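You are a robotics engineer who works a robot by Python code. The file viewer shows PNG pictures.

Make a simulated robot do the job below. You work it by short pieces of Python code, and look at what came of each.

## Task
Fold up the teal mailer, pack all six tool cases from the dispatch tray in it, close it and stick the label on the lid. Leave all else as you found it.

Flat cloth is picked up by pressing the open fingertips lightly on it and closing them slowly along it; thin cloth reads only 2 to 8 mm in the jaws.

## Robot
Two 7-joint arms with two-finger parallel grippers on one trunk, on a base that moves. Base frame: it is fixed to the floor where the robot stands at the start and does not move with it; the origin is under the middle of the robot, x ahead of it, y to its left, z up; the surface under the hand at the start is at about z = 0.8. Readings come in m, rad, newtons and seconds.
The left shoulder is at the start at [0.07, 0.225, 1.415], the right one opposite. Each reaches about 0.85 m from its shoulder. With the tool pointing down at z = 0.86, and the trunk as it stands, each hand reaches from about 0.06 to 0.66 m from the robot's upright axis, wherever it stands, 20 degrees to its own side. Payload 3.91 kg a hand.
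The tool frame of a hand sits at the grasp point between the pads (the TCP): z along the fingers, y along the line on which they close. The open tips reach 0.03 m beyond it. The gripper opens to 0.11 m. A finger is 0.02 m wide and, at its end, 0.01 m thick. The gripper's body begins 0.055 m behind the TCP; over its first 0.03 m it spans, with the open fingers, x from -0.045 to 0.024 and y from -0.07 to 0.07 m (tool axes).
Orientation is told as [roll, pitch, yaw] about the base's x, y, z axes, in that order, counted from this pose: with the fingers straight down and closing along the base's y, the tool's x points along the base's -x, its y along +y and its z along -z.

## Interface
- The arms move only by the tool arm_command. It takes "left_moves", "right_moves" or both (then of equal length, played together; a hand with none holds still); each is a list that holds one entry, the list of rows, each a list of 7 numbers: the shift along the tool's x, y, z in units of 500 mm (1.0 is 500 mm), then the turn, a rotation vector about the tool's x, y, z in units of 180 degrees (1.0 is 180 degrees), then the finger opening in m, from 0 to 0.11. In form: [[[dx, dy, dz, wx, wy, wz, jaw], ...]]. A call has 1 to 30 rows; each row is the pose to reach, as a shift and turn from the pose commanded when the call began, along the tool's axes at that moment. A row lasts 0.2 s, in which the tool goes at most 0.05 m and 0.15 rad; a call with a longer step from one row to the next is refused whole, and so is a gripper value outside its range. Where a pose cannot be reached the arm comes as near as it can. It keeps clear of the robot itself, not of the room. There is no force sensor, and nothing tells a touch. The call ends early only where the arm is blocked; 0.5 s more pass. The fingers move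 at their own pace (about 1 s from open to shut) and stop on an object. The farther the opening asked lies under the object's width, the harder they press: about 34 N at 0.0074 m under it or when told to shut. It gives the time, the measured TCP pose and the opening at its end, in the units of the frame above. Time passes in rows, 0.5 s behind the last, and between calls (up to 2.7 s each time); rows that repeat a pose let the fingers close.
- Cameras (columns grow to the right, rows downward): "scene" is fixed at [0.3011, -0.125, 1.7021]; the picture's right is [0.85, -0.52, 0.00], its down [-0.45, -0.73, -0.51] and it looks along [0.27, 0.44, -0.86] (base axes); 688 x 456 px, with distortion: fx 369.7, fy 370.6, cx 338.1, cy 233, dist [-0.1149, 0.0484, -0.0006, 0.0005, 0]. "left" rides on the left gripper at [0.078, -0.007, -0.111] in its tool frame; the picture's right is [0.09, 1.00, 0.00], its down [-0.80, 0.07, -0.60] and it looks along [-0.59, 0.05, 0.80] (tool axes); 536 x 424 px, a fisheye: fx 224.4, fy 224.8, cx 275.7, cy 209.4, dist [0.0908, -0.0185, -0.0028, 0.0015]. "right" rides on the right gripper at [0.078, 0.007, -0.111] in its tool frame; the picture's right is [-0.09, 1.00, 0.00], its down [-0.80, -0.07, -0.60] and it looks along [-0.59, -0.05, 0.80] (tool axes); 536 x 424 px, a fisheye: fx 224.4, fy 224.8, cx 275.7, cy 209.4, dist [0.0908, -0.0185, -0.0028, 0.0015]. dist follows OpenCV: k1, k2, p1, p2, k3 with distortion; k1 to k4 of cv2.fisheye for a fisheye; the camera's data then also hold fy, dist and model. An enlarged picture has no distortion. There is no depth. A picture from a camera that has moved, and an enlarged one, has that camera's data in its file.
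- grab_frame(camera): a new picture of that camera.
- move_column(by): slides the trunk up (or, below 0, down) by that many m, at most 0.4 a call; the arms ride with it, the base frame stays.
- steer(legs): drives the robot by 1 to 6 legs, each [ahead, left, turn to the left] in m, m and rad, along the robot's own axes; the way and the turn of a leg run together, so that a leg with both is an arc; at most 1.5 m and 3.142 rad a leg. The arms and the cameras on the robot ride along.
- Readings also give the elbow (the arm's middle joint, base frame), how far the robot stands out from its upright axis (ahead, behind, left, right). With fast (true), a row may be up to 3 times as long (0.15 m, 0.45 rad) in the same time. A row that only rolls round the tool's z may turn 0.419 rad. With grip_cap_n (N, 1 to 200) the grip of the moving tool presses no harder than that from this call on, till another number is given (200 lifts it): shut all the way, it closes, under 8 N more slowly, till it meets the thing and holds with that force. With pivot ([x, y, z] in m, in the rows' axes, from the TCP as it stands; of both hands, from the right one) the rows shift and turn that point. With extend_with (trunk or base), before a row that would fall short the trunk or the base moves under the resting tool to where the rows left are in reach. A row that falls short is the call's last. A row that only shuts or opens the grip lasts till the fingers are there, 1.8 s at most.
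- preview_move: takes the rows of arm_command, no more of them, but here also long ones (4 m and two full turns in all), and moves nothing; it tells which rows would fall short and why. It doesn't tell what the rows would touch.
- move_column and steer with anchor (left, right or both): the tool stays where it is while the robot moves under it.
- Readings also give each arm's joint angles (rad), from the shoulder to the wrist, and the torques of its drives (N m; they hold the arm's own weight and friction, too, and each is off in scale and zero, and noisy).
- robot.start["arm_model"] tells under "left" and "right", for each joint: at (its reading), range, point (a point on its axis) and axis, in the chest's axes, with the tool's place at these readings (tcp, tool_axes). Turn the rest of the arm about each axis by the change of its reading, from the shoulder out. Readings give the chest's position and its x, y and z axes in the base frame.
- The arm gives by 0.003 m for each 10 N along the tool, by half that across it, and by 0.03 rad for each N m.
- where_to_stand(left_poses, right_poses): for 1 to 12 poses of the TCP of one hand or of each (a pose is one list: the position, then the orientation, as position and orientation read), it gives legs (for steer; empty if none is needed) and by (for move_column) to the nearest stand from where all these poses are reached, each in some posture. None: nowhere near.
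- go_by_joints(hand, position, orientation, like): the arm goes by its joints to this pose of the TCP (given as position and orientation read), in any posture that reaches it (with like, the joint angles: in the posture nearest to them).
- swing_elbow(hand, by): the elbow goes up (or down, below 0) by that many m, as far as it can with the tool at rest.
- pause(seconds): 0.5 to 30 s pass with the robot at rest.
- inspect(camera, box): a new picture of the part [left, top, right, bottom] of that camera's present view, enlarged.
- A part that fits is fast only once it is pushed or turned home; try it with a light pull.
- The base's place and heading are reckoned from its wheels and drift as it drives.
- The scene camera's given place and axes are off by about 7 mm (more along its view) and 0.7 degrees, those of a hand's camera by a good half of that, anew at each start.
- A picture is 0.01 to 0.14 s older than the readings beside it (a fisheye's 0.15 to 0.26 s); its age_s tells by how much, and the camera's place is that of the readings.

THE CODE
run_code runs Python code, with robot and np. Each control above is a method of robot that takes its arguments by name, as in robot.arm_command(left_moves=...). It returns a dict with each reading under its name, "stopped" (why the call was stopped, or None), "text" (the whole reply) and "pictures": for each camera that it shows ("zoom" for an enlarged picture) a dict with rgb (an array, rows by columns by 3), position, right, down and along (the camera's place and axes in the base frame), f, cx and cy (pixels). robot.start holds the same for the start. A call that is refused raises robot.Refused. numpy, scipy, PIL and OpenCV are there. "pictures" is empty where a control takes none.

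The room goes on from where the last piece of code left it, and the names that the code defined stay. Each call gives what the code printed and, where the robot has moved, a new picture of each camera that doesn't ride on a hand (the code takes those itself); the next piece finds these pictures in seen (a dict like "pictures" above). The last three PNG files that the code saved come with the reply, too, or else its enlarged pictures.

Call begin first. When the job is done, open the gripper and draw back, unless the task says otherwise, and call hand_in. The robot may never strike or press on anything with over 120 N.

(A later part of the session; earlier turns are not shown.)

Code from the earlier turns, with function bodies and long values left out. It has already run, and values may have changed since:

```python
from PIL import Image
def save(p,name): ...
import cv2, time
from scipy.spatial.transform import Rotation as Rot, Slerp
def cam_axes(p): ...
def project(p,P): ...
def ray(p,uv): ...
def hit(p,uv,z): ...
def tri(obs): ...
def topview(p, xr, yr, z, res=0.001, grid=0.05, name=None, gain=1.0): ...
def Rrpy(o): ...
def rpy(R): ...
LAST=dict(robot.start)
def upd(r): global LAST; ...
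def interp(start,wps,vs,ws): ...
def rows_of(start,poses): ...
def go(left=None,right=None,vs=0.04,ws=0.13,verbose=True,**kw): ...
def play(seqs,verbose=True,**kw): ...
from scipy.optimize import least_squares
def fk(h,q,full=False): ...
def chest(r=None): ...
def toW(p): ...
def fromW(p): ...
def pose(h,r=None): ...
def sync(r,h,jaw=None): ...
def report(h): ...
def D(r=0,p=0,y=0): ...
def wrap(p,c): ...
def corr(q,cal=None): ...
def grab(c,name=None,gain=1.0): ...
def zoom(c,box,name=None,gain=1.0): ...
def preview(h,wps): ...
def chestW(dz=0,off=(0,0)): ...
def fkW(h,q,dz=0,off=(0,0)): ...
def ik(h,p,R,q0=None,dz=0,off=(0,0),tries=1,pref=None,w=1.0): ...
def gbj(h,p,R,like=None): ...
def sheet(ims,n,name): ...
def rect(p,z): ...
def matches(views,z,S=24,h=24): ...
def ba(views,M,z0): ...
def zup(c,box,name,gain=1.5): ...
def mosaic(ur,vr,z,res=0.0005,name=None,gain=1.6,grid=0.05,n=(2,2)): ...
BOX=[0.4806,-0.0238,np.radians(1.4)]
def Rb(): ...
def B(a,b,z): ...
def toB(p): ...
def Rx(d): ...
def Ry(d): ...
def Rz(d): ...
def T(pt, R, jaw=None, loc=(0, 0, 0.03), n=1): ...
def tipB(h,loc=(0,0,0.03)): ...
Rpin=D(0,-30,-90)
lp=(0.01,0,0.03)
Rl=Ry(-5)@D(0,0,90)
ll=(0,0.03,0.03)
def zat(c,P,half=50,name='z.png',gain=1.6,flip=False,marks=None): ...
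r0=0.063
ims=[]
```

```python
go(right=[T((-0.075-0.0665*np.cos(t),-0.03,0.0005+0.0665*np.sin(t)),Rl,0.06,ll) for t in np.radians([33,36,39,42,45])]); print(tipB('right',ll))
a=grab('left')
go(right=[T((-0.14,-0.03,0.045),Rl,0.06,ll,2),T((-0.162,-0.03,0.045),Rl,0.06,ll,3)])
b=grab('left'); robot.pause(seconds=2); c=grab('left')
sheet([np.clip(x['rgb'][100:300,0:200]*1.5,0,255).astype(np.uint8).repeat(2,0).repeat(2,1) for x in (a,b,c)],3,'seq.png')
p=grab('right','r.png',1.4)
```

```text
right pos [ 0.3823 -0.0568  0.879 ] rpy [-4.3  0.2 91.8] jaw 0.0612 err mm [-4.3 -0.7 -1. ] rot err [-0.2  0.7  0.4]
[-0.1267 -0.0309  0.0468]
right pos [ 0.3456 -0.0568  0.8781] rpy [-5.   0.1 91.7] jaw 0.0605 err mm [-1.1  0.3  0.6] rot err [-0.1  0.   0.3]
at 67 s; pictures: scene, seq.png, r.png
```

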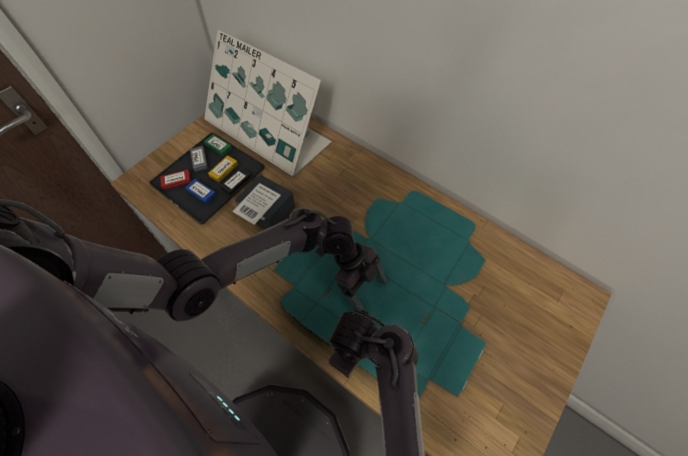

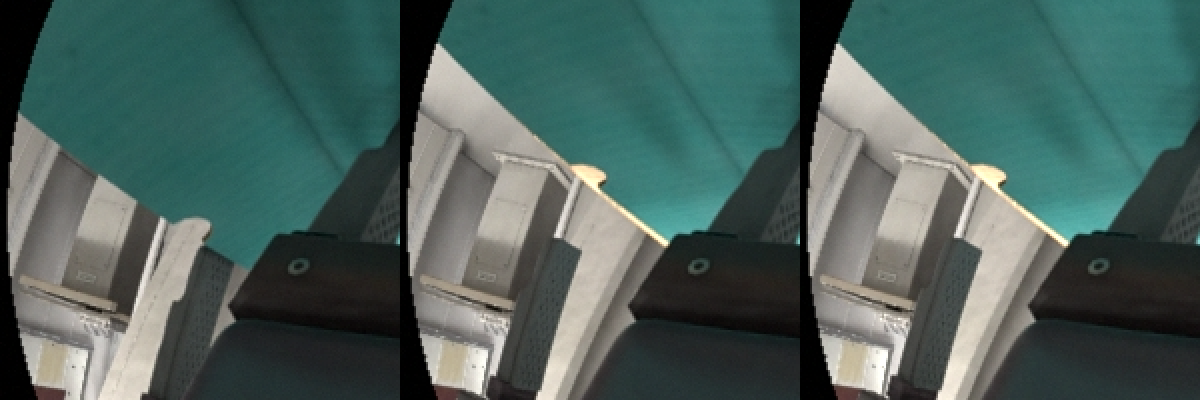

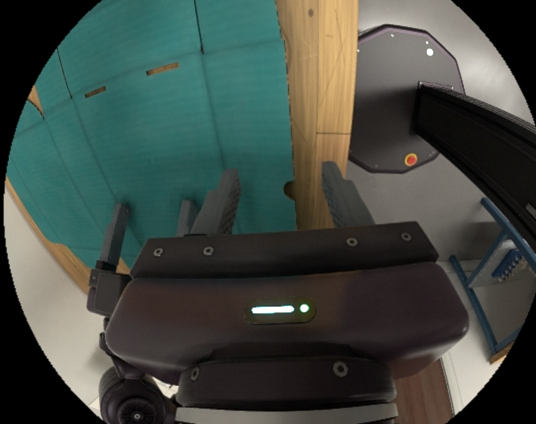

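```python
def mir(P,sa=1,sb=1): return [(a*sa,b*sb) for a,b in P]
ear=[(0.085,0.1232),(0.085,0.197),(0.088,0.200),(0.136,0.200),(0.147,0.176),(0.1505,0.1232)]
wing=[(0.156,0.1152),(0.162,0.134),(0.176,0.149),(0.2,0.166),(0.223,0.1765),(0.284,0.1765),(0.305,0.1152)]
PAN={'base':(None,None,None,[(-.082,-.1265),(.082,-.1265),(.082,.1265),(-.082,.1265)]),
 'F':('base',(-.082,0),(0,1,0),[(-.082,-.1232),(-.1525,-.1232),(-.1525,-.011),(-.146,-.009),(-.142,0),(-.146,.009),(-.1525,.011),(-.1525,.1232),(-.082,.1232)]),
 'K':('base',(.082,0),(0,-1,0),[(.082,-.1232),(.153,-.1232),(.153,.1232),(.082,.1232)]),
 'lid':('K',(.153,0),(0,-1,0),[(.153,-.1152),(.3125,-.1152),(.3125,.1152),(.153,.1152)]),
 'tuck':('lid',(.3125,0),(0,-1,0),[(.3125,-.11),(.356,-.11),(.37,-.104),(.3765,-.09),(.3765,.09),(.37,.104),(.356,.11),(.3125,.11)])}
for s,n in((1,'L'),(-1,'R')):
    PAN['eF'+n]=('F',(0,s*.1232),(s,0,0),mir(ear,-1,s)); PAN['eK'+n]=('K',(0,s*.1232),(s,0,0),mir(ear,1,s))
    PAN['S'+n]=('base',(0,s*.1265),(s,0,0),mir([(-.083,.1265),(-.083,.1975),(.083,.1975),(.083,.1265)],1,s))
    PAN['P'+n]=('S'+n,(0,s*.1975),(s,0,0),mir([(-.079,.1975),(-.079,.2045),(.079,.2045),(.079,.1975)],1,s))
    PAN['I'+n]=('P'+n,(0,s*.2045),(s,0,0),mir([(-.079,.2045),(-.076,.273),(-.058,.273),(-.056,.2755),(-.031,.2755),(-.029,.273),(.029,.273),(.031,.2755),(.056,.2755),(.058,.273),(.076,.273),(.079,.2045)],1,s))
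    PAN['W'+n]=('lid',(0,s*.1152),(s,0,0),mir(wing,1,s))
ANG={k:0.0 for k in PAN}
HZ=0.00125
def ptf(k,ang=None):
    ang=ang or ANG; par,c,ax,_=PAN[k]
    if par is None: return np.eye(3),np.zeros(3)
    R,t=ptf(par,ang); c=np.array([c[0],c[1],HZ]); Q=Rot.from_rotvec(np.array(ax)*np.radians(ang[k])).as_matrix()
    return R@Q,t+R@(c-Q@c)
def PP(k,a,b,h=0.0025,ang=None):
    R,t=ptf(k,ang); return R@np.array([a,b,h])+t
def outline(k,ang=None,h=0.0025):
    R,t=ptf(k,ang); P=np.array([(a,b,h) for a,b in PAN[k][3]])@R.T+t
    return P
SLOTS=[[(sa*.0433+da,sb*.1195+db,0.0025) for da,db in((-.0165,-.0022),(.0165,-.0022),(.0165,.0022),(-.0165,.0022))] for sa in(1,-1) for sb in(1,-1)]
def overlay(p,name=None,gain=1.5,scale=1,keys=None,flip=False,ang=None):
    im=np.clip(p['rgb'].astype(float)*gain,0,255).astype(np.uint8)
    if scale!=1: im=cv2.resize(im,None,fx=scale,fy=scale,interpolation=cv2.INTER_CUBIC)
    im=im.copy()
    polys=[outline(k,ang) for k in (keys or PAN)]+[np.array(s) for s in SLOTS]
    for P in polys:
        Q=np.vstack([np.linspace(P[i],P[(i+1)%len(P)],max(2,int(np.linalg.norm(P[i]-P[(i+1)%len(P)])/0.005))) for i in range(len(P))])
        Wp=np.array([BOX[0],BOX[1],0.8])+Q@Rb().T
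        good=((Wp-p['position'])@p['along'])>(0.01 if p.get('model')!='fisheye' else -0.02)
        for q in (project(p,Wp)[good]+0.5)*scale-0.5:
            if 0<=q[0]<im.shape[1] and 0<=q[1]<im.shape[0]: cv2.circle(im,(int(q[0]*8),int(q[1]*8)),6,(255,255,0),-1,cv2.LINE_AA,3)
    if flip: im=im[::-1,::-1]
    if name: Image.fromarray(im).save(name)
    return im
def fit(obs,free,box=True):
    # obs: (picture,(panel,a,b[,h]),(px,py)); free: panel names
    def f(x):
        ang=dict(ANG); ang.update(dict(zip(free,x[3:]))); bx=x[:3] if box else BOX
        Rr=Rot.from_euler('z',bx[2]).as_matrix(); e=[]
        for p,m,uv in obs:
            X=np.array([bx[0],bx[1],0.8])+Rr@PP(m[0],m[1],m[2],m[3] if len(m)>3 else 0.0025,ang)
            d=ray(p,uv)[0]; v=X-p['position']; e.append((v-d*(v@d))*1000)
        return np.r_[np.ravel(e),(x[:3]-BOX)*0.01]
    o=least_squares(f,np.r_[BOX,[ANG[k] for k in free]],x_scale=np.r_[.001,.001,.01,np.ones(len(free))])
    if box: BOX[:]=o.x[:3]
    ANG.update(dict(zip(free,o.x[3:]))); print('BOX',BOX[0],BOX[1],np.degrees(BOX[2]),{k:round(ANG[k],1) for k in free},'res',np.linalg.norm(o.fun[:-3].reshape(-1,3),axis=1).round(1))
pr=grab('right'); pl=grab('left')
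fit([(pr,('base',-.0433,-.1195),(162,69)),(pr,('base',.0433,-.1195),(95,92)),(pl,('base',-.0433,.1195),(156,28)),(pl,('base',.0433,.1195),(363,41)),(pl,('F',-.142,0),(102,189)),(pr,('F',-.142,0),(284,189))],['F'])
sheet([overlay(pr,scale=1.5),overlay(pl,scale=1.5)],2,'o.png')
```

```text
BOX 0.4885991459730373 -0.02098589666672264 2.991586048733893 {'F': np.float64(16.5)} res [2.  3.2 2.4 1.1 3.  0.7]
at 67 s; pictures: o.png
```

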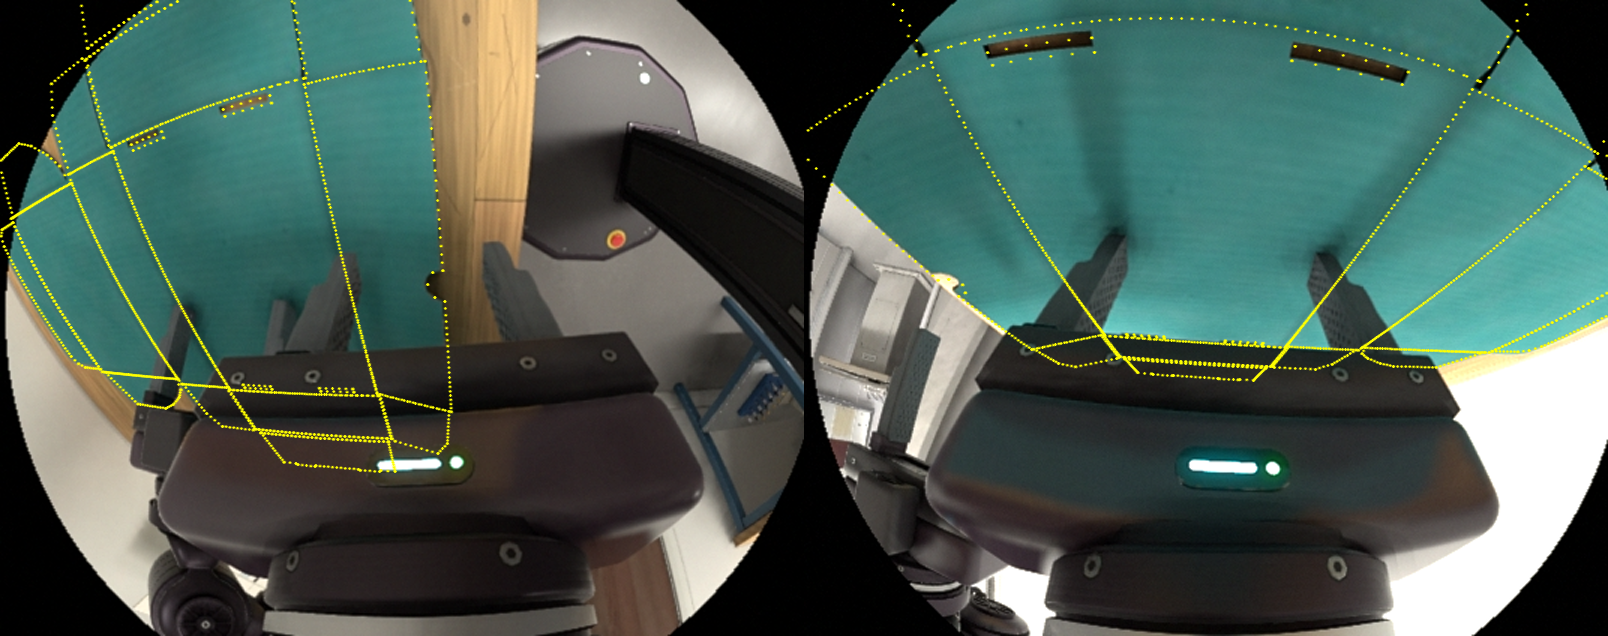

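```python
t0=tipB('left',lp); print(t0)
go(left=[T((t0[0],t0[1],0.015),Rpin,0.09,lp,2),T((0.035,0.02,0.015),Rpin,0.055,lp,4),T((0.035,0.02,-0.003),Rpin,0.055,lp,3)],
   right=[T((-0.162,-0.03,0.002),Rl,0.06,ll,3)])
def wallpath(th0,th1,b=-0.03):
    w=[]
    for th in np.arange(th0,th1+0.1,4.0):
        t=np.radians(th)
        if th<60: a=-0.082-0.0705*np.cos(t)+0.003; z=0.0705*np.sin(t)-np.interp(th,[16,60],[0.019,0.010])
        else: a=-0.082-np.interp(th,[60,84],[0.0645,0.058])*np.cos(t); z=0.058*np.sin(t)+0.001
        w.append(T((a,b,z),Rl,0.06,ll))
    return w
go(right=wallpath(16,88)); print(tipB('right',ll),tipB('left',lp))
p=grab('right','r.png',1.4)
go(right=wallpath(92,124)); print(tipB('right',ll),tipB('left',lp))
ANG['F']=124
sheet([overlay(grab('right'),scale=1.5),overlay(grab('left'),scale=1.5)],2,'o.png')
```

```text
[0.0174 0.0257 0.0026]
left pos [0.5226 0.0082 0.8346] rpy [  0.2 -30.4 -87.1] jaw 0.0553 err mm [0.4 1.1 6.6] rot err [-0.4 -0.2  0. ]
right pos [ 0.3539 -0.0584  0.8343] rpy [-5.3 -0.3 93.1] jaw 0.0605 err mm [-1.7 -0.4 -0.2] rot err [ 0.4 -0.3  0.1]
right pos [ 0.4326 -0.0531  0.8918] rpy [-4.9 -0.1 93.2] jaw 0.0609 err mm [-0.9  0.8  0.3] rot err [0.1 0.1 0.2]
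[-0.0849 -0.0292  0.0593] [0.0375 0.0198 0.0043]
right pos [ 0.4667 -0.0518  0.8824] rpy [-4.8 -0.2 93.2] jaw 0.0607 err mm [-1.2  0.3  0.8] rot err [0.2 0.2 0.2]
[-0.0509 -0.0296  0.05  ] [0.0376 0.0198 0.0043]
at 75 s; pictures: scene, r.png, o.png
```

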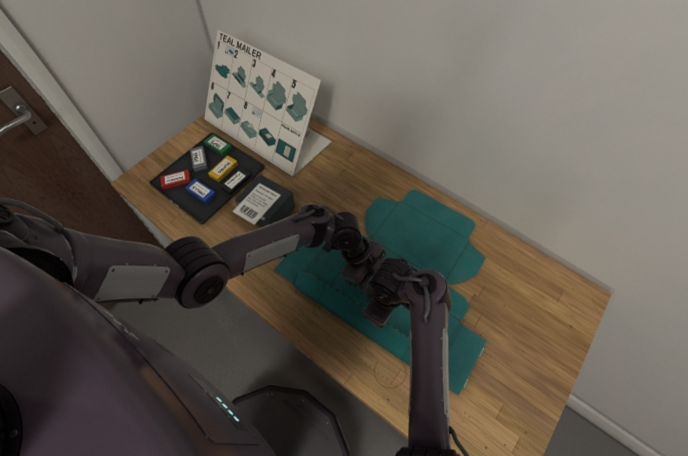

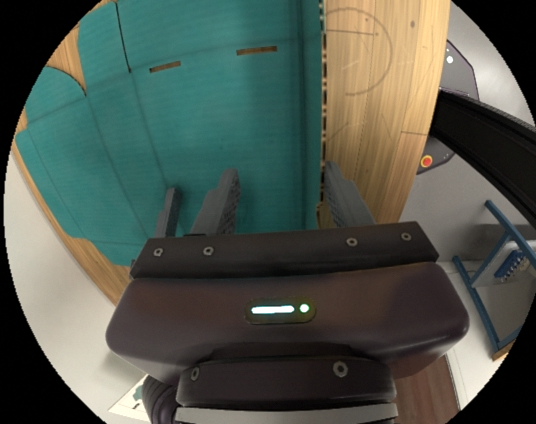

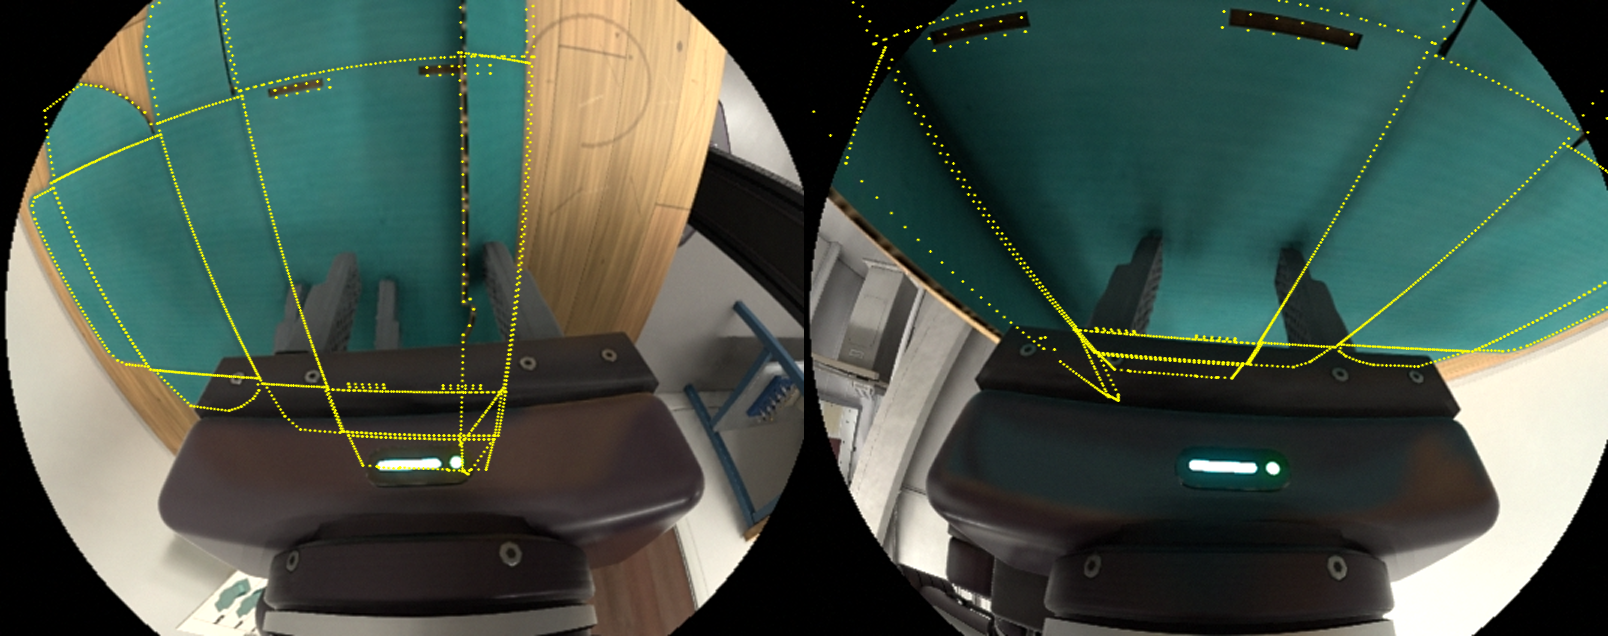

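```python
go(right=[T((-0.085,-0.03,0.058),Rl,0.06,ll,4),T((-0.112,-0.03,0.058),Rl,0.06,ll,3)])
robot.pause(seconds=1)
pr=grab('right','r.png',1.5); pl=grab('left','l.png',1.5)
```

```text
right pos [ 0.4042 -0.055   0.892 ] rpy [-5.2 -0.3 93. ] jaw 0.0601 err mm [-1.4  0.4  1.5] rot err [ 0.4 -0.2 -0. ]
at 78 s; pictures: scene, r.png, l.png
```

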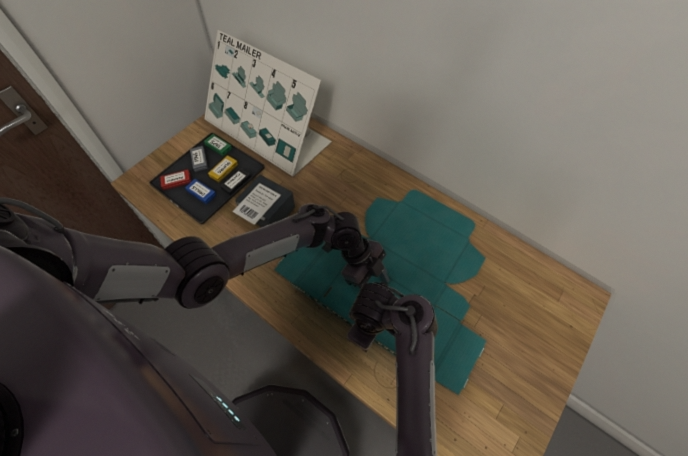

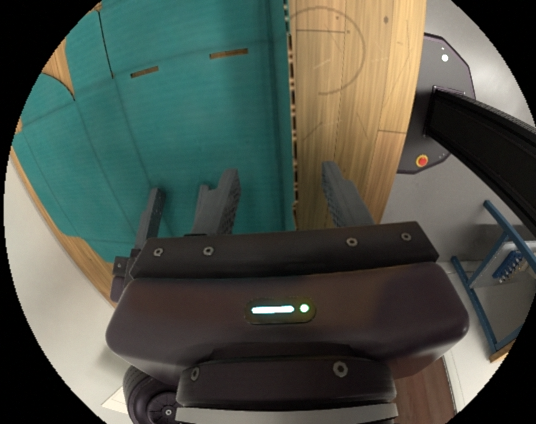

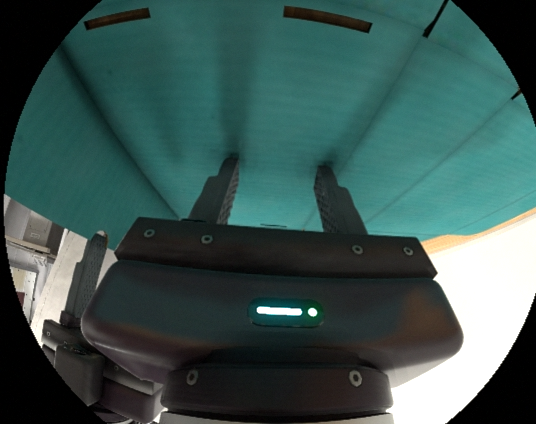

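```python
def fit(obs,free,box=True):
    def f(x):
        ang=dict(ANG); ang.update(dict(zip(free,x[3:]))); bx=x[:3] if box else BOX
        Rr=Rot.from_euler('z',bx[2]).as_matrix(); e=[]
        def W_(k,a,b,h=0.0025): return np.array([bx[0],bx[1],0.8])+Rr@PP(k,a,b,h,ang)
        for p,m,uv in obs:
            d=ray(p,uv)[0]
            if isinstance(m[1],tuple):
                X=W_(m[0],*m[1]); Y=W_(m[0],*m[2]); n=np.cross(d,Y-X); n/=np.linalg.norm(n); e.append(n*(n@(X-p['position']))*1000)
            else:
                v=W_(*m)-p['position']; e.append((v-d*(v@d))*1000)
        return np.r_[np.ravel(e),(x[:3]-BOX)*0.01]
    o=least_squares(f,np.r_[BOX,[ANG[k] for k in free]],x_scale=np.r_[.001,.001,.01,np.ones(len(free))])
    if box: BOX[:]=[float(x) for x in o.x[:3]]
    ANG.update(dict(zip(free,[float(x) for x in o.x[3:]]))); print('BOX',round(BOX[0],4),round(BOX[1],4),round(np.degrees(BOX[2]),2),{k:round(ANG[k],1) for k in free},'res',np.linalg.norm(o.fun[:-3].reshape(-1,3),axis=1).round(1))
ANG['F']=85
Ftop=('F',(-.1525,-.1,.00125),(-.1525,.1,.00125))
fit([(pr,('base',-.0433,-.1195),(229,54)),(pr,('base',.0433,-.1195),(144,72)),(pl,('base',-.0433,.1195),(117,18)),(pl,('base',.0433,.1195),(328,18)),(pr,Ftop,(295,160)),(pr,Ftop,(291,70))],['F'])
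sheet([overlay(pr,scale=1.5),overlay(pl,scale=1.5)],2,'o.png')
```

```text
BOX 0.4905 -0.0204 2.74 {'F': 78.0} res [0.1 1.1 0.9 0.5 0.1 0.1]
at 78 s; pictures: o.png
```

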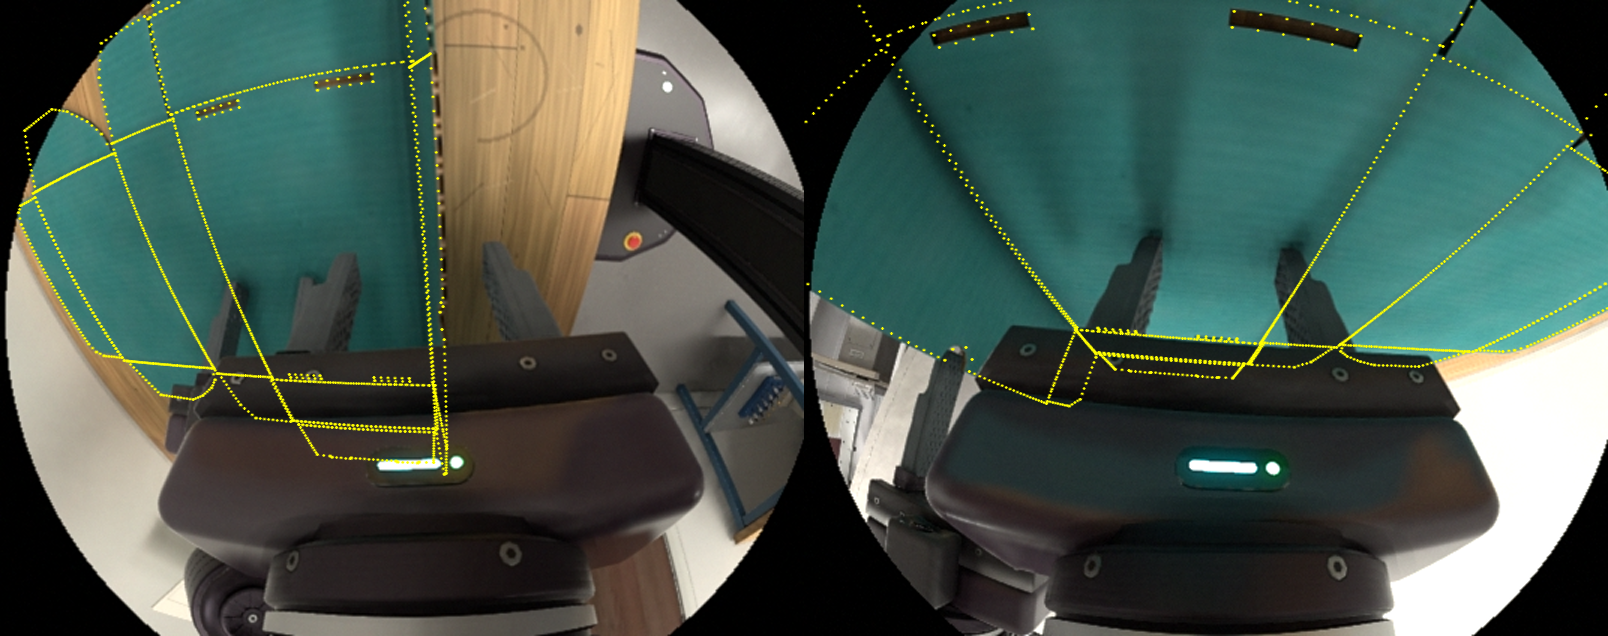

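```python
go(right=wallpath(84,132)+[T((-0.082+0.058*np.cos(np.radians(46)),-0.03,0.058*np.sin(np.radians(46))+0.0005),Rl,0.06,ll,3)]); print(tipB('right',ll),tipB('left',lp))
go(right=[T((-0.06,-0.03,0.055),Rl,0.06,ll,3),T((-0.085,-0.03,0.058),Rl,0.06,ll,3),T((-0.108,-0.03,0.058),Rl,0.06,ll,3)])
robot.pause(seconds=1)
pr=grab('right'); pl=grab('left'); ANG['F']=88
sheet([overlay(pr,scale=1.5),overlay(pl,scale=1.5)],2,'o.png')
```

```text
right pos [ 0.4762 -0.0494  0.8768] rpy [-4.8 -0.2 93. ] jaw 0.0608 err mm [-1.3  1.6  2.1] rot err [0.2 0.2 0.3]
[-0.043  -0.0283  0.0444] [0.0356 0.0195 0.0043]
right pos [ 0.4102 -0.0536  0.8899] rpy [-5.1 -0.3 93. ] jaw 0.0603 err mm [-1.1  0.7 -0.6] rot err [ 0.3 -0.1  0.3]
at 85 s; pictures: scene, o.png
```

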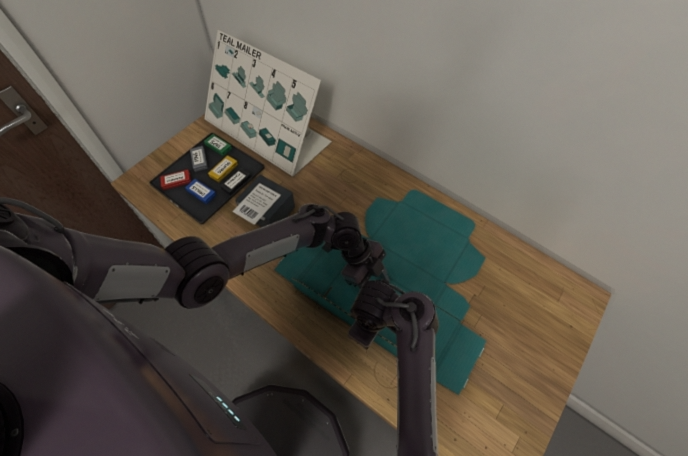

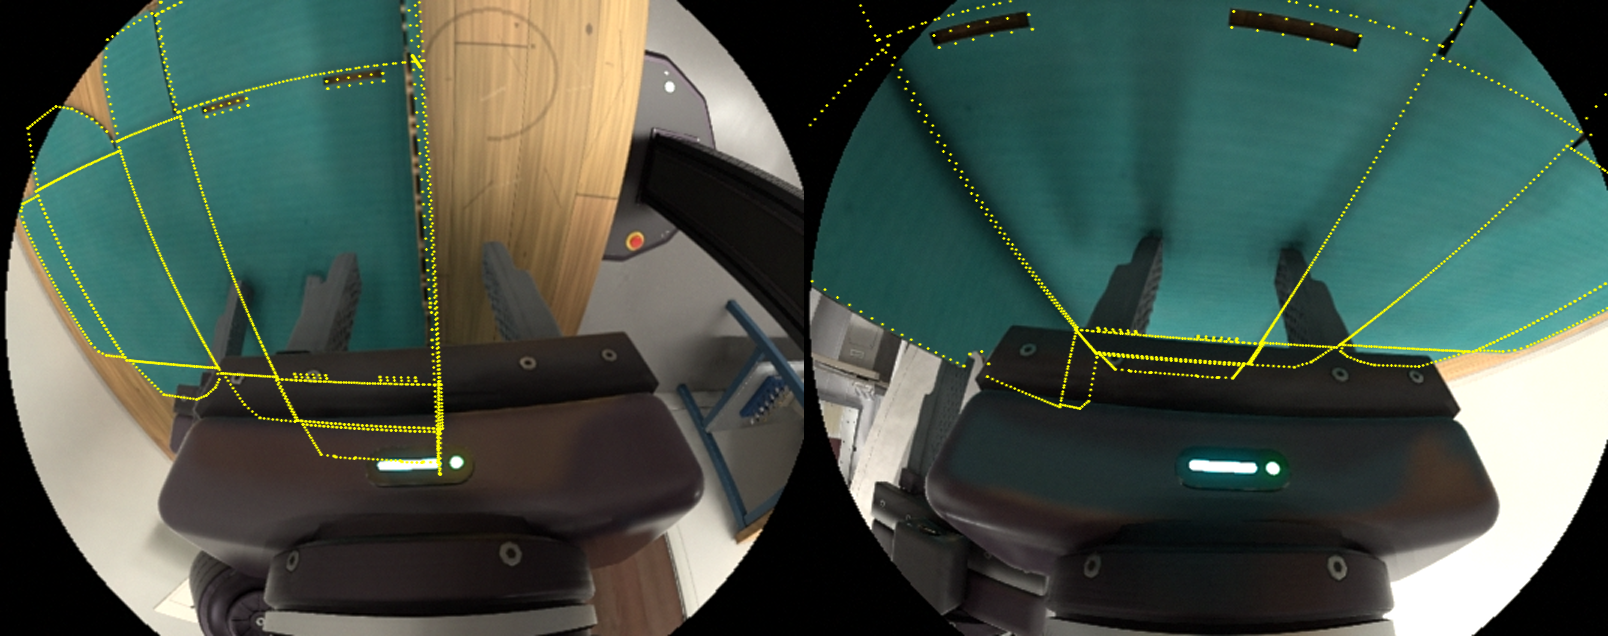

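```python
ANG['F']=90
go(right=[T((-0.108,-0.03,0.11),Rl,0.06,ll),([0.30,-0.36,0.95],D(0,-20,30),0.0)],left=[T((0.035,0.02,0.02),Rpin,0.055,lp)])
Rp=D(0,-8,0)
go(left=[T((0.02,0.01,0.035),D(0,-15,-50),0.08,lp),T((-0.02,0.0,0.02),Rp,0.10,lp)])
print(LAST['left_joint angles'])
old=list(BOX)
for th in (0,-30,-60,-90):
    BOX[:]=[np.interp(-th,[0,90],[0.49,0.38]),np.interp(-th,[0,90],[-0.02,0.03]),np.radians(th)]
    w=T((-0.02,0,0),Rp,0.1,lp); print(th,ik('left',w[0],w[1],tries=2))
BOX[:]=old
```

```text
STOPPED: None ["right hand out of reach, approached as far as the arm can: row 8 (row 8: the arm would meet the robot's body; short by 0.036 m and 0.122 rad)"]
left wanted [0.5242 0.0076 0.851 ]
right wanted [ 0.3  -0.36  0.95]
left pos [0.5253 0.0084 0.851 ] rpy [ -0.2 -29.9 -87.1] jaw 0.0548 err mm [0. 0. 0.] rot err [0. 0. 0.]
right pos [ 0.3486 -0.2297  0.9448] rpy [ -4.8 -11.8  58.7] jaw 0.0003 err mm [0. 0. 0.] rot err [0. 0. 0.]
left pos [ 0.4742 -0.0237  0.8514] rpy [-0.1 -8.   2.8] jaw 0.0999 err mm [-2.1 -2.6  0.3] rot err [-0.1 -0.   0. ]
[0.237, -0.141, -0.625, 1.096, 0.197, -1.253, 0.501]
0 (array([ 0.4551,  0.    , -0.8414,  0.9422, -0.5342, -1.0972,  1.3024]), np.float64(2.041883931238724e-05), np.float64(5.221011574626952e-05))
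-30 (array([ 0.1534,  0.    , -0.5846,  1.2128, -0.2101, -1.1929,  0.2638]), np.float64(2.6672075374304687e-06), np.float64(1.1627409410309244e-05))
-60 (array([ 0.0117,  0.    , -0.4452,  1.3443, -0.2562, -1.2284, -0.3537]), np.float64(2.1095372809955576e-06), np.float64(1.5073611341660161e-05))
-90 (array([-0.0699,  0.    , -0.3465,  1.4183, -0.3943, -1.2836, -0.8422]), np.float64(3.829737560762481e-06), np.float64(2.8075214196772625e-05))
at 90 s; pictures: scene
```

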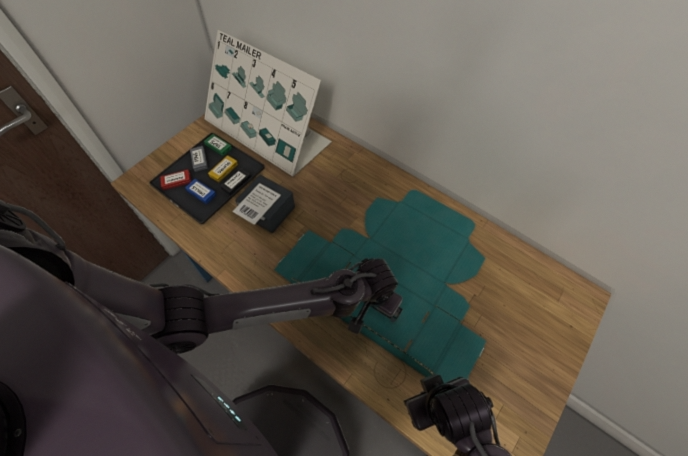

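```python
print(LAST['right_joint angles'])
go(left=[T((-0.02,0.0,0.008),Rp,0.10,lp),T((-0.02,0.0,-0.001),Rp,0.10,lp,3)])
def drag(h,target,pt,R,jaw,loc,frac=1.0,step=4.0):
    b0=np.array(BOX); b1=b0+(np.array(target)-b0)*frac
    n=int(max(abs(np.degrees(b1[2]-b0[2]))/step,np.linalg.norm(b1[:2]-b0[:2])/0.012,1))+1; w=[]
    for i in range(1,n+1):
        BOX[:]=[float(x) for x in b0+(b1-b0)*i/n]; w.append(T(pt,R,jaw,loc))
    return go(**{h:w})
drag('left',[0.378,0.03,np.radians(-90)],(-0.02,0,-0.001),Rp,0.10,lp,0.4)
print(LAST['left_joint angles'])
overlay(grab('scene'),'o.png',scale=1.6);
```

```text
[-0.232, -0.202, 0.475, 1.95, -1.473, -1.433, -0.049]
left pos [ 0.4741 -0.0227  0.8341] rpy [-0.1 -8.   2.8] jaw 0.1 err mm [-2.1 -1.6  4. ] rot err [-0.1 -0.  -0. ]
left pos [0.4356 0.005  0.8339] rpy [  0.1  -8.5 -34.3] jaw 0.1 err mm [ 1.8 -2.8  3.8] rot err [-0.2 -0.4  0. ]
[0.161, 0.051, -0.623, 1.253, -0.344, -1.182, 0.354]
at 94 s; pictures: scene, o.png
```

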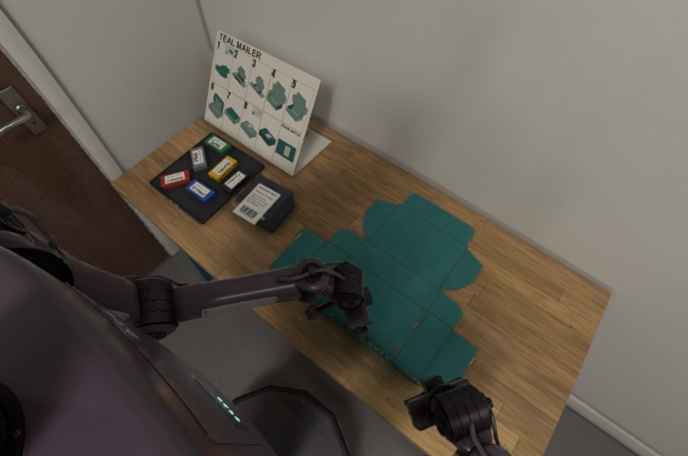

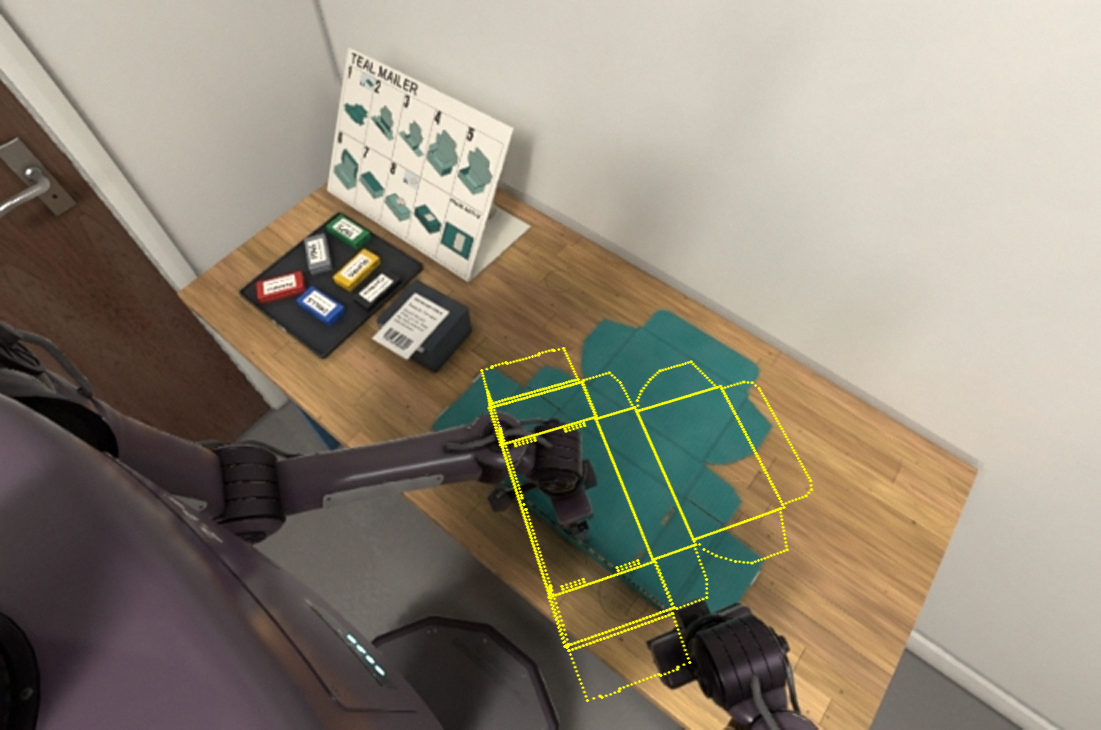

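```python
p,R=pose('left'); go(left=[(p+[0,0,0.075],None,None)])
BOX[:]=[0.475,-0.01,0.0]
S=zoom('scene',[260,185,500,415],'z.png',1.6)
pl=grab('left','l.png',1.4)
mosaic((0.27,0.90),(-0.33,0.30),0.803,name='top.png',n=(2,2),res=0.00075);
```

```text
left pos [0.4331 0.0048 0.9088] rpy [  0.1  -8.1 -34.4] jaw 0.0999 err mm [-2.4 -0.1 -0.1] rot err [ 0.  -0.1 -0.1]
at 94 s; pictures: scene, z.png, l.png, top.png
```

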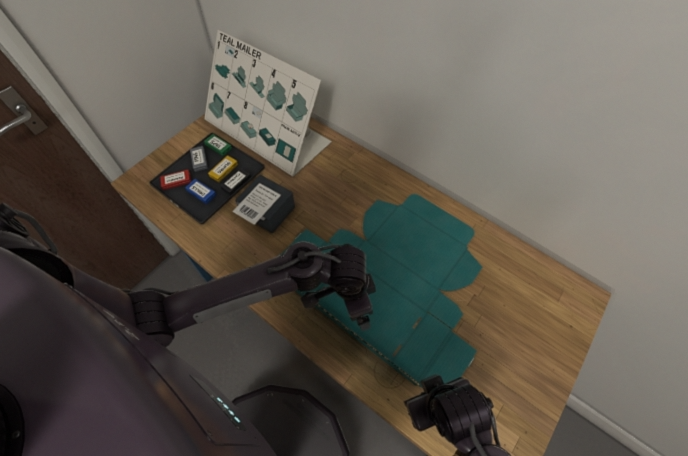

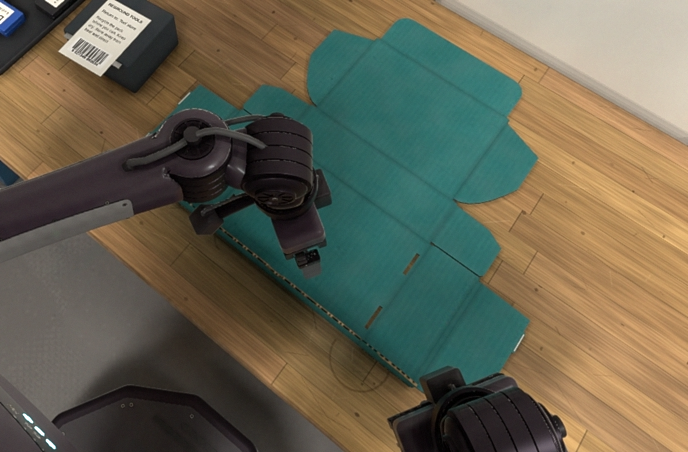

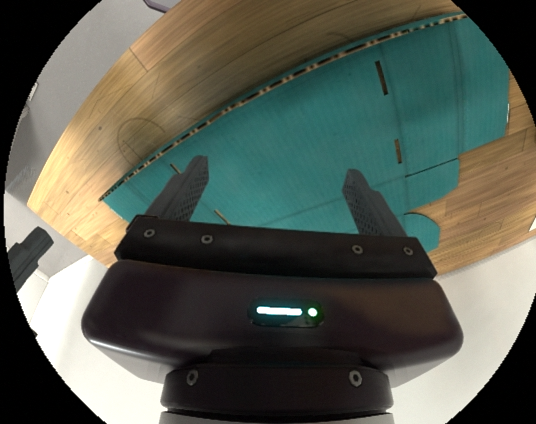

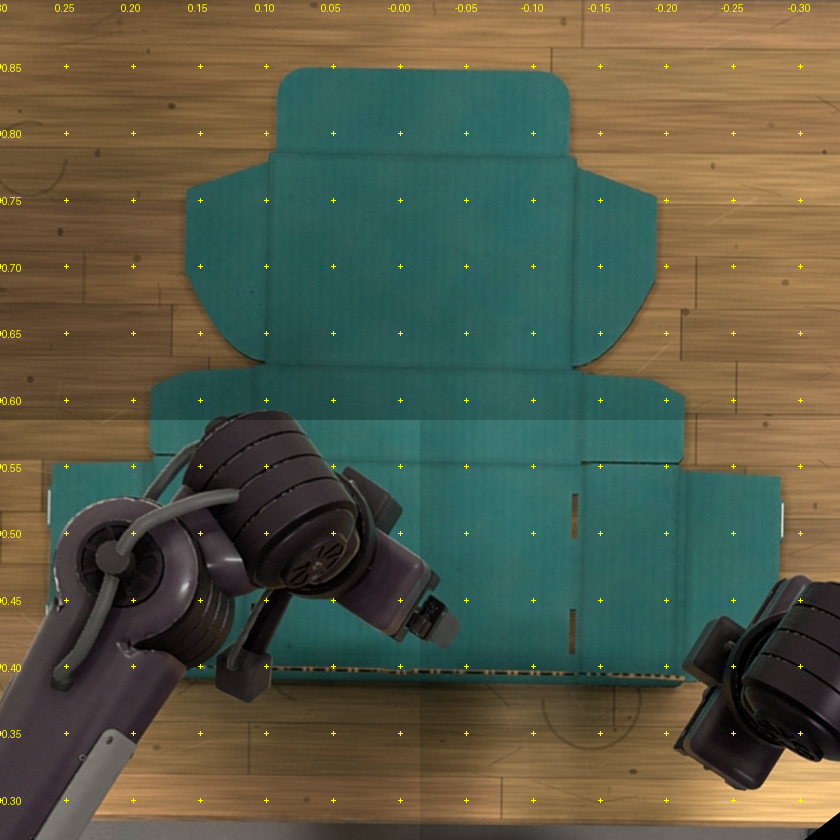

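```python
BOX[:]=[0.4715,-0.0103,np.radians(-0.95)]
gbj('right',[0.36,-0.40,0.97],D(0,-25,0))
Rg=D(0,0,90)
go(left=[T((-0.082,0.04,0.09),Rg,0.04)]); print(LAST['left_joint angles'])
go(left=[T((-0.082,0.04,0.035),Rg,0.04)],vs=0.02); 
pl=grab('left'); overlay(pl,'o.png',scale=1.5);
```

```text
ik [-0.69  0.85  0.33  1.99 -0.81 -0.61  1.21] 0.0 0.0
right pos [ 0.3599 -0.401   0.9691] rpy [  0.2 -24.9  -0.3] jaw 0.0003 err mm [-0.1 -1.  -0.9] rot err [ 0.2  0.1 -0.2]
[-0.691, 0.826, 0.344, 1.995, -0.826, -0.609, 1.201]
left pos [0.3889 0.0301 0.9208] rpy [-0.1  0.3 89. ] jaw 0.0397 err mm [-1.3 -1.   0.8] rot err [-0.3 -0.1 -0. ]
[0.016, 0.017, -0.691, 1.613, 0.648, -1.616, 1.599]
left pos [0.3886 0.0301 0.8644] rpy [-0.1  0.3 88.9] jaw 0.0397 err mm [-1.5 -1.  -0.6] rot err [-0.3 -0.1 -0.1]
at 102 s; pictures: scene, o.png
```

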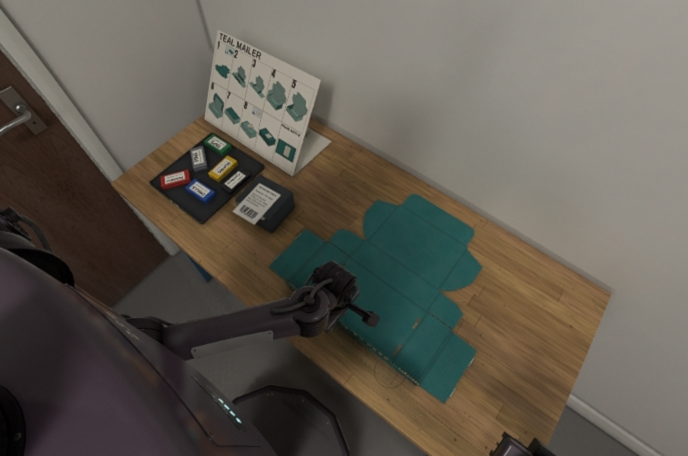

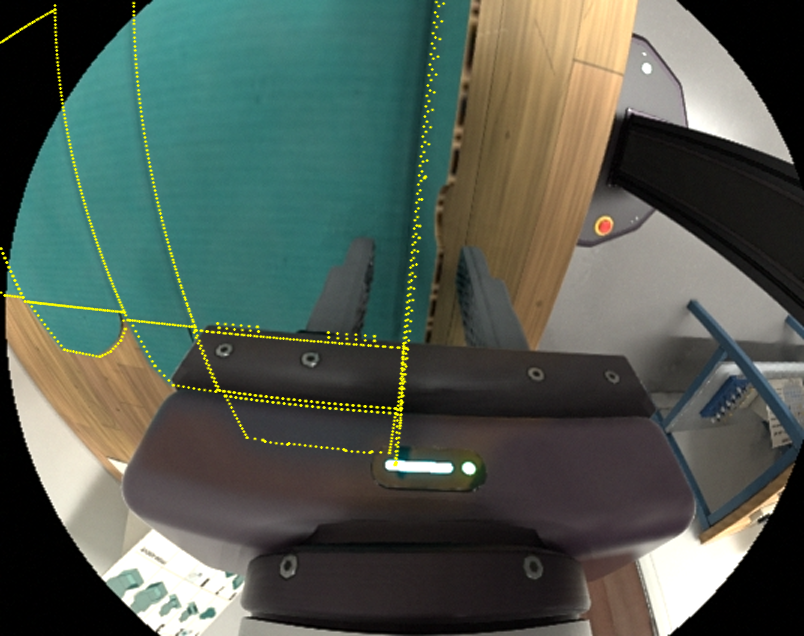

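```python
go(left=[T((-0.081,0.04,0.035),Rg,0.012,n=3)],verbose=False)
go(left=[(None,None,0.0,6)],grip_cap_n=20)
drag('left',[0.378,0.03,np.radians(-90)],(-0.081,0.04,0.0355),Rg,0.0,(0,0,0.03),0.5,step=3)
a=overlay(grab('scene'),None,scale=1.3)
print(LAST['left_joint angles']); Image.fromarray(a).save('o.png')
```

```text
left pos [0.3906 0.0302 0.864 ] rpy [ 0.   0.2 88.8] jaw 0.003 err mm [-0.6 -0.9 -1. ] rot err [-0.2  0.  -0.3]
left pos [0.3947 0.0964 0.8657] rpy [ 0.   0.1 44.6] jaw 0.003 err mm [-1.8  0.7  0.2] rot err [-0.1  0.1  0.1]
[-0.094, 0.017, -0.393, 1.555, 0.168, -1.457, 1.007]
at 110 s; pictures: scene, o.png
```

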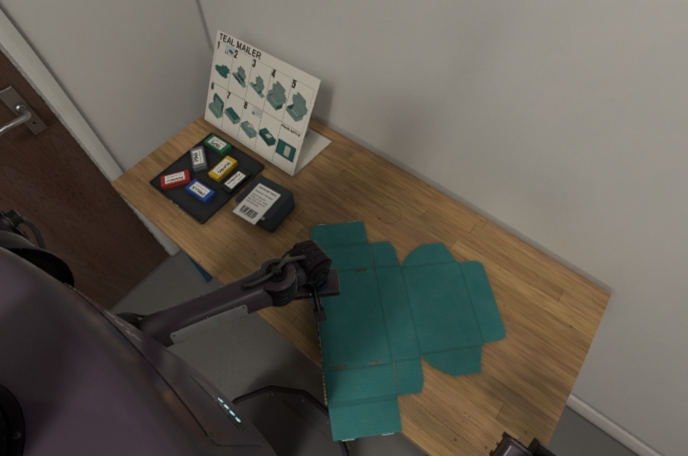

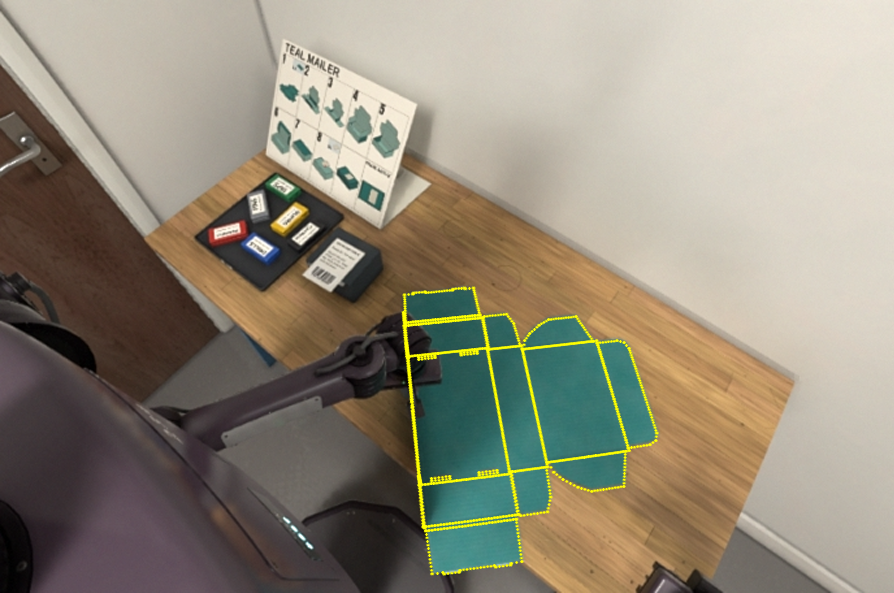

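```python
drag('left',[0.372,0.03,np.radians(-90)],(-0.081,0.04,0.0355),Rg,0.0,(0,0,0.03),1.0,step=3)
overlay(grab('scene'),'o.png',scale=1.3)
def frame(zt,xt):
    zt=np.array(zt,float); zt/=np.linalg.norm(zt); xt=np.array(xt,float); xt-=zt*(zt@xt); xt/=np.linalg.norm(xt)
    return np.c_[xt,np.cross(zt,xt),zt]
def kpush(th,al,ga,sx=1,b=-0.105,r=0.052,gap=0.0):
    t=np.radians(th); rh=np.array([np.cos(t),0,np.sin(t)]); nh=np.array([np.sin(t),0,-np.cos(t)]); bh=np.array([0,1.,0])
    al,ga=np.radians([al,ga]); zt=np.cos(al)*(np.cos(ga)*bh-np.sin(ga)*rh)-np.sin(al)*nh
    R=frame(zt,sx*nh); pt=np.array([0.082,b,0.0015])+r*rh+(0.0015+gap)*nh
    return T(pt,R,0.0,(-0.01*sx,0,0.03))
for dz in (-0.1,-0.2):
  for sx in (1,-1):
    q=None
    for th,al,ga in ((0,3,40),(30,12,35),(60,22,30),(100,25,30),(135,25,30)):
        w=kpush(th,al,ga,sx); q,e1,e2=ik('right',w[0],w[1],q0=q,dz=dz,tries=6 if q is None else 1); print(dz,sx,th,q.round(2),round(e1,3),round(e2,2))
```

```text
left pos [0.4125 0.11   0.8648] rpy [-0.1  0.2  0.1] jaw 0.003 err mm [ 0.5 -1.  -0.7] rot err [-0.1  0.2  0.1]
-0.1 1 0 [-0.59  0.48 -0.52  1.37 -0.02  0.99  0.05] 0.0 0.0
-0.1 1 30 [-0.78  0.5  -0.41  1.67 -0.    0.7  -0.39] 0.0 0.0
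-0.1 1 60 [-0.88  0.5  -0.39  1.86  0.02  0.47 -0.87] 0.0 0.0
-0.1 1 100 [-1.    0.27 -0.47  2.11  0.2  -0.06 -1.71] 0.0 0.0
-0.1 1 135 [-0.87  0.   -0.81  1.95  0.81 -0.06 -2.51] 0.0 0.0
-0.1 -1 0 [-0.55  0.53 -0.64  1.37  0.19  0.98 -2.95] 0.0 0.0
-0.1 -1 30 [-0.19  0.81 -1.44  1.57  1.    0.48 -2.95] 0.0 0.0
-0.1 -1 60 [ 0.58  0.68 -2.46  1.51  1.42 -0.05 -2.95] 0.051 0.16
-0.1 -1 100 [ 1.06  0.12 -2.52  2.03 -1.24 -1.92 -1.19] 0.0 0.0
-0.1 -1 135 [ 0.98  0.17 -2.36  1.99 -0.18 -1.84 -2.85] 0.0 0.0
-0.2 1 0 [-0.86  0.59 -0.35  1.83 -0.04  0.79  0.05] 0.0 0.0
-0.2 1 30 [-1.04  0.57 -0.26  2.07 -0.02  0.53 -0.39] 0.0 0.0
-0.2 1 60 [-1.1   0.61 -0.3   2.24  0.07  0.31 -0.86] 0.0 0.0
-0.2 1 100 [-1.1   0.4  -0.6   2.44  0.37 -0.22 -1.81] 0.0 0.0
-0.2 1 135 [-0.97  0.   -0.99  2.25  0.95 -0.08 -2.79] 0.0 0.0
-0.2 -1 0 [-0.79  0.71 -0.53  1.82  0.23  0.78 -2.95] 0.0 0.0
-0.2 -1 30 [ 0.48  0.93 -2.31  1.93  1.42  0.17 -2.95] 0.004 0.01
-0.2 -1 60 [ 0.74  0.87 -2.52  1.79  1.42  0.08 -2.95] 0.083 0.26
-0.2 -1 100 [ 1.38  0.19 -2.52  2.43 -0.71 -1.86 -1.7 ] 0.0 0.0
-0.2 -1 135 [ 0.91  0.39 -2.05  2.28 -0.42 -1.96 -2.95] 0.008 0.03
at 113 s; pictures: scene, o.png
```

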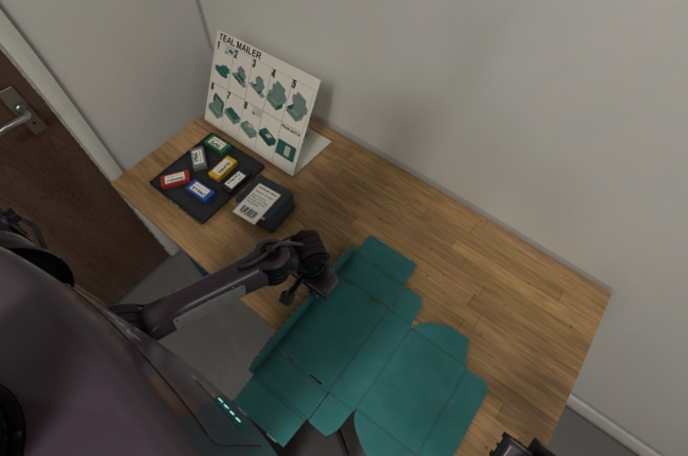

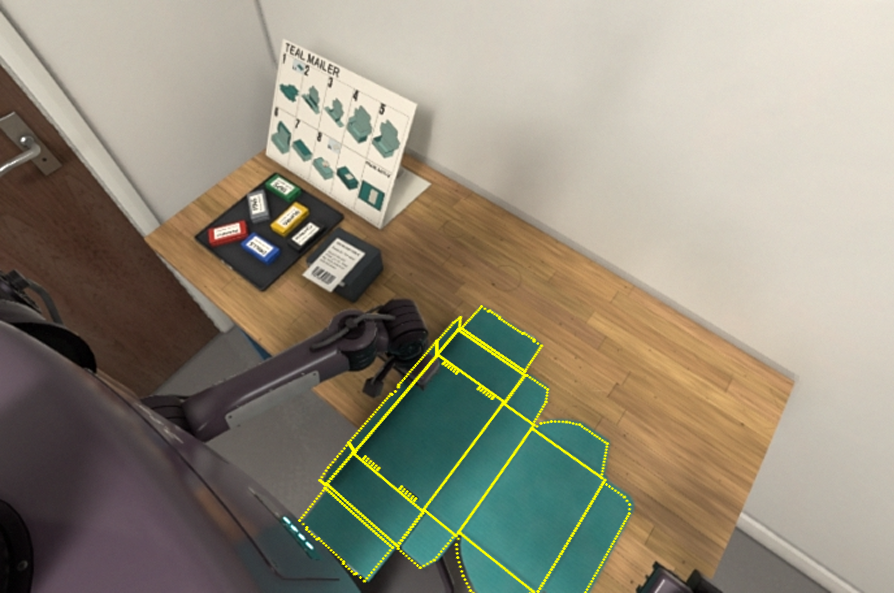

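```python
go(left=[(None,None,0.04,4),T((-0.081,0.04,0.09),Rg,0.04)])
go(left=[T((-0.02,-0.01,0.09),Rp,0.10,lp)])
go(left=[T((-0.02,-0.01,0.04),Rp,0.10,lp)])
r=upd(robot.steer(legs=[[-0.07,0,0]],anchor='both')); print(r['stopped'],r['robot x, y, heading'])
r=upd(robot.move_column(by=-0.08,anchor='both')); print(r['stopped'],r['chest position'])
for h in ('left','right'): report(h); sync(LAST,h); print(LAST[h+'_joint angles'])
go(left=[T((-0.02,-0.01,0.008),Rp,0.10,lp),T((-0.02,-0.01,-0.002),Rp,0.10,lp,3)])
pl=grab('left'); overlay(pl,'o.png',scale=1.5);
```

```text
left pos [0.4115 0.111  0.9206] rpy [ 0.2 -0.2  0.2] jaw 0.0397 err mm [-0.5  0.   0.6] rot err [ 0.2 -0.2  0.2]
left pos [0.3607 0.0437 0.9203] rpy [  0.   -8.1 -90.4] jaw 0.1 err mm [-1.3 -0.5 -0.8] rot err [-0.1  0.  -0.4]
left pos [0.361  0.0426 0.8701] rpy [ -0.1  -8.1 -90.1] jaw 0.1 err mm [-1.  -1.6 -1. ] rot err [-0.1  0.1 -0.1]
None [0.0193, -0.0855, 0.363]
None [0.0246, -0.0904, 1.362]
left pos [0.3579 0.041  0.8703] rpy [ -0.1  -8.2 -90.2] jaw 0.1 err mm [-4.1 -3.2 -0.8] rot err [-0.2  0.1 -0.2]
[0.096, -0.14, -0.119, 1.47, -1.065, -1.552, -0.375]
right pos [ 0.3584 -0.3999  0.9711] rpy [  0.2 -24.8  -0.3] jaw 0.0003 err mm [-1.6  0.1  1.1] rot err [ 0.2  0.2 -0.3]
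[-0.316, 0.906, 0.243, 1.92, -1.133, -0.648, 1.436]
left pos [0.3624 0.0464 0.8333] rpy [  0.   -8.1 -90.2] jaw 0.1 err mm [0.4 2.1 4.2] rot err [-0.1  0.  -0.2]
at 124 s; pictures: scene, o.png
```

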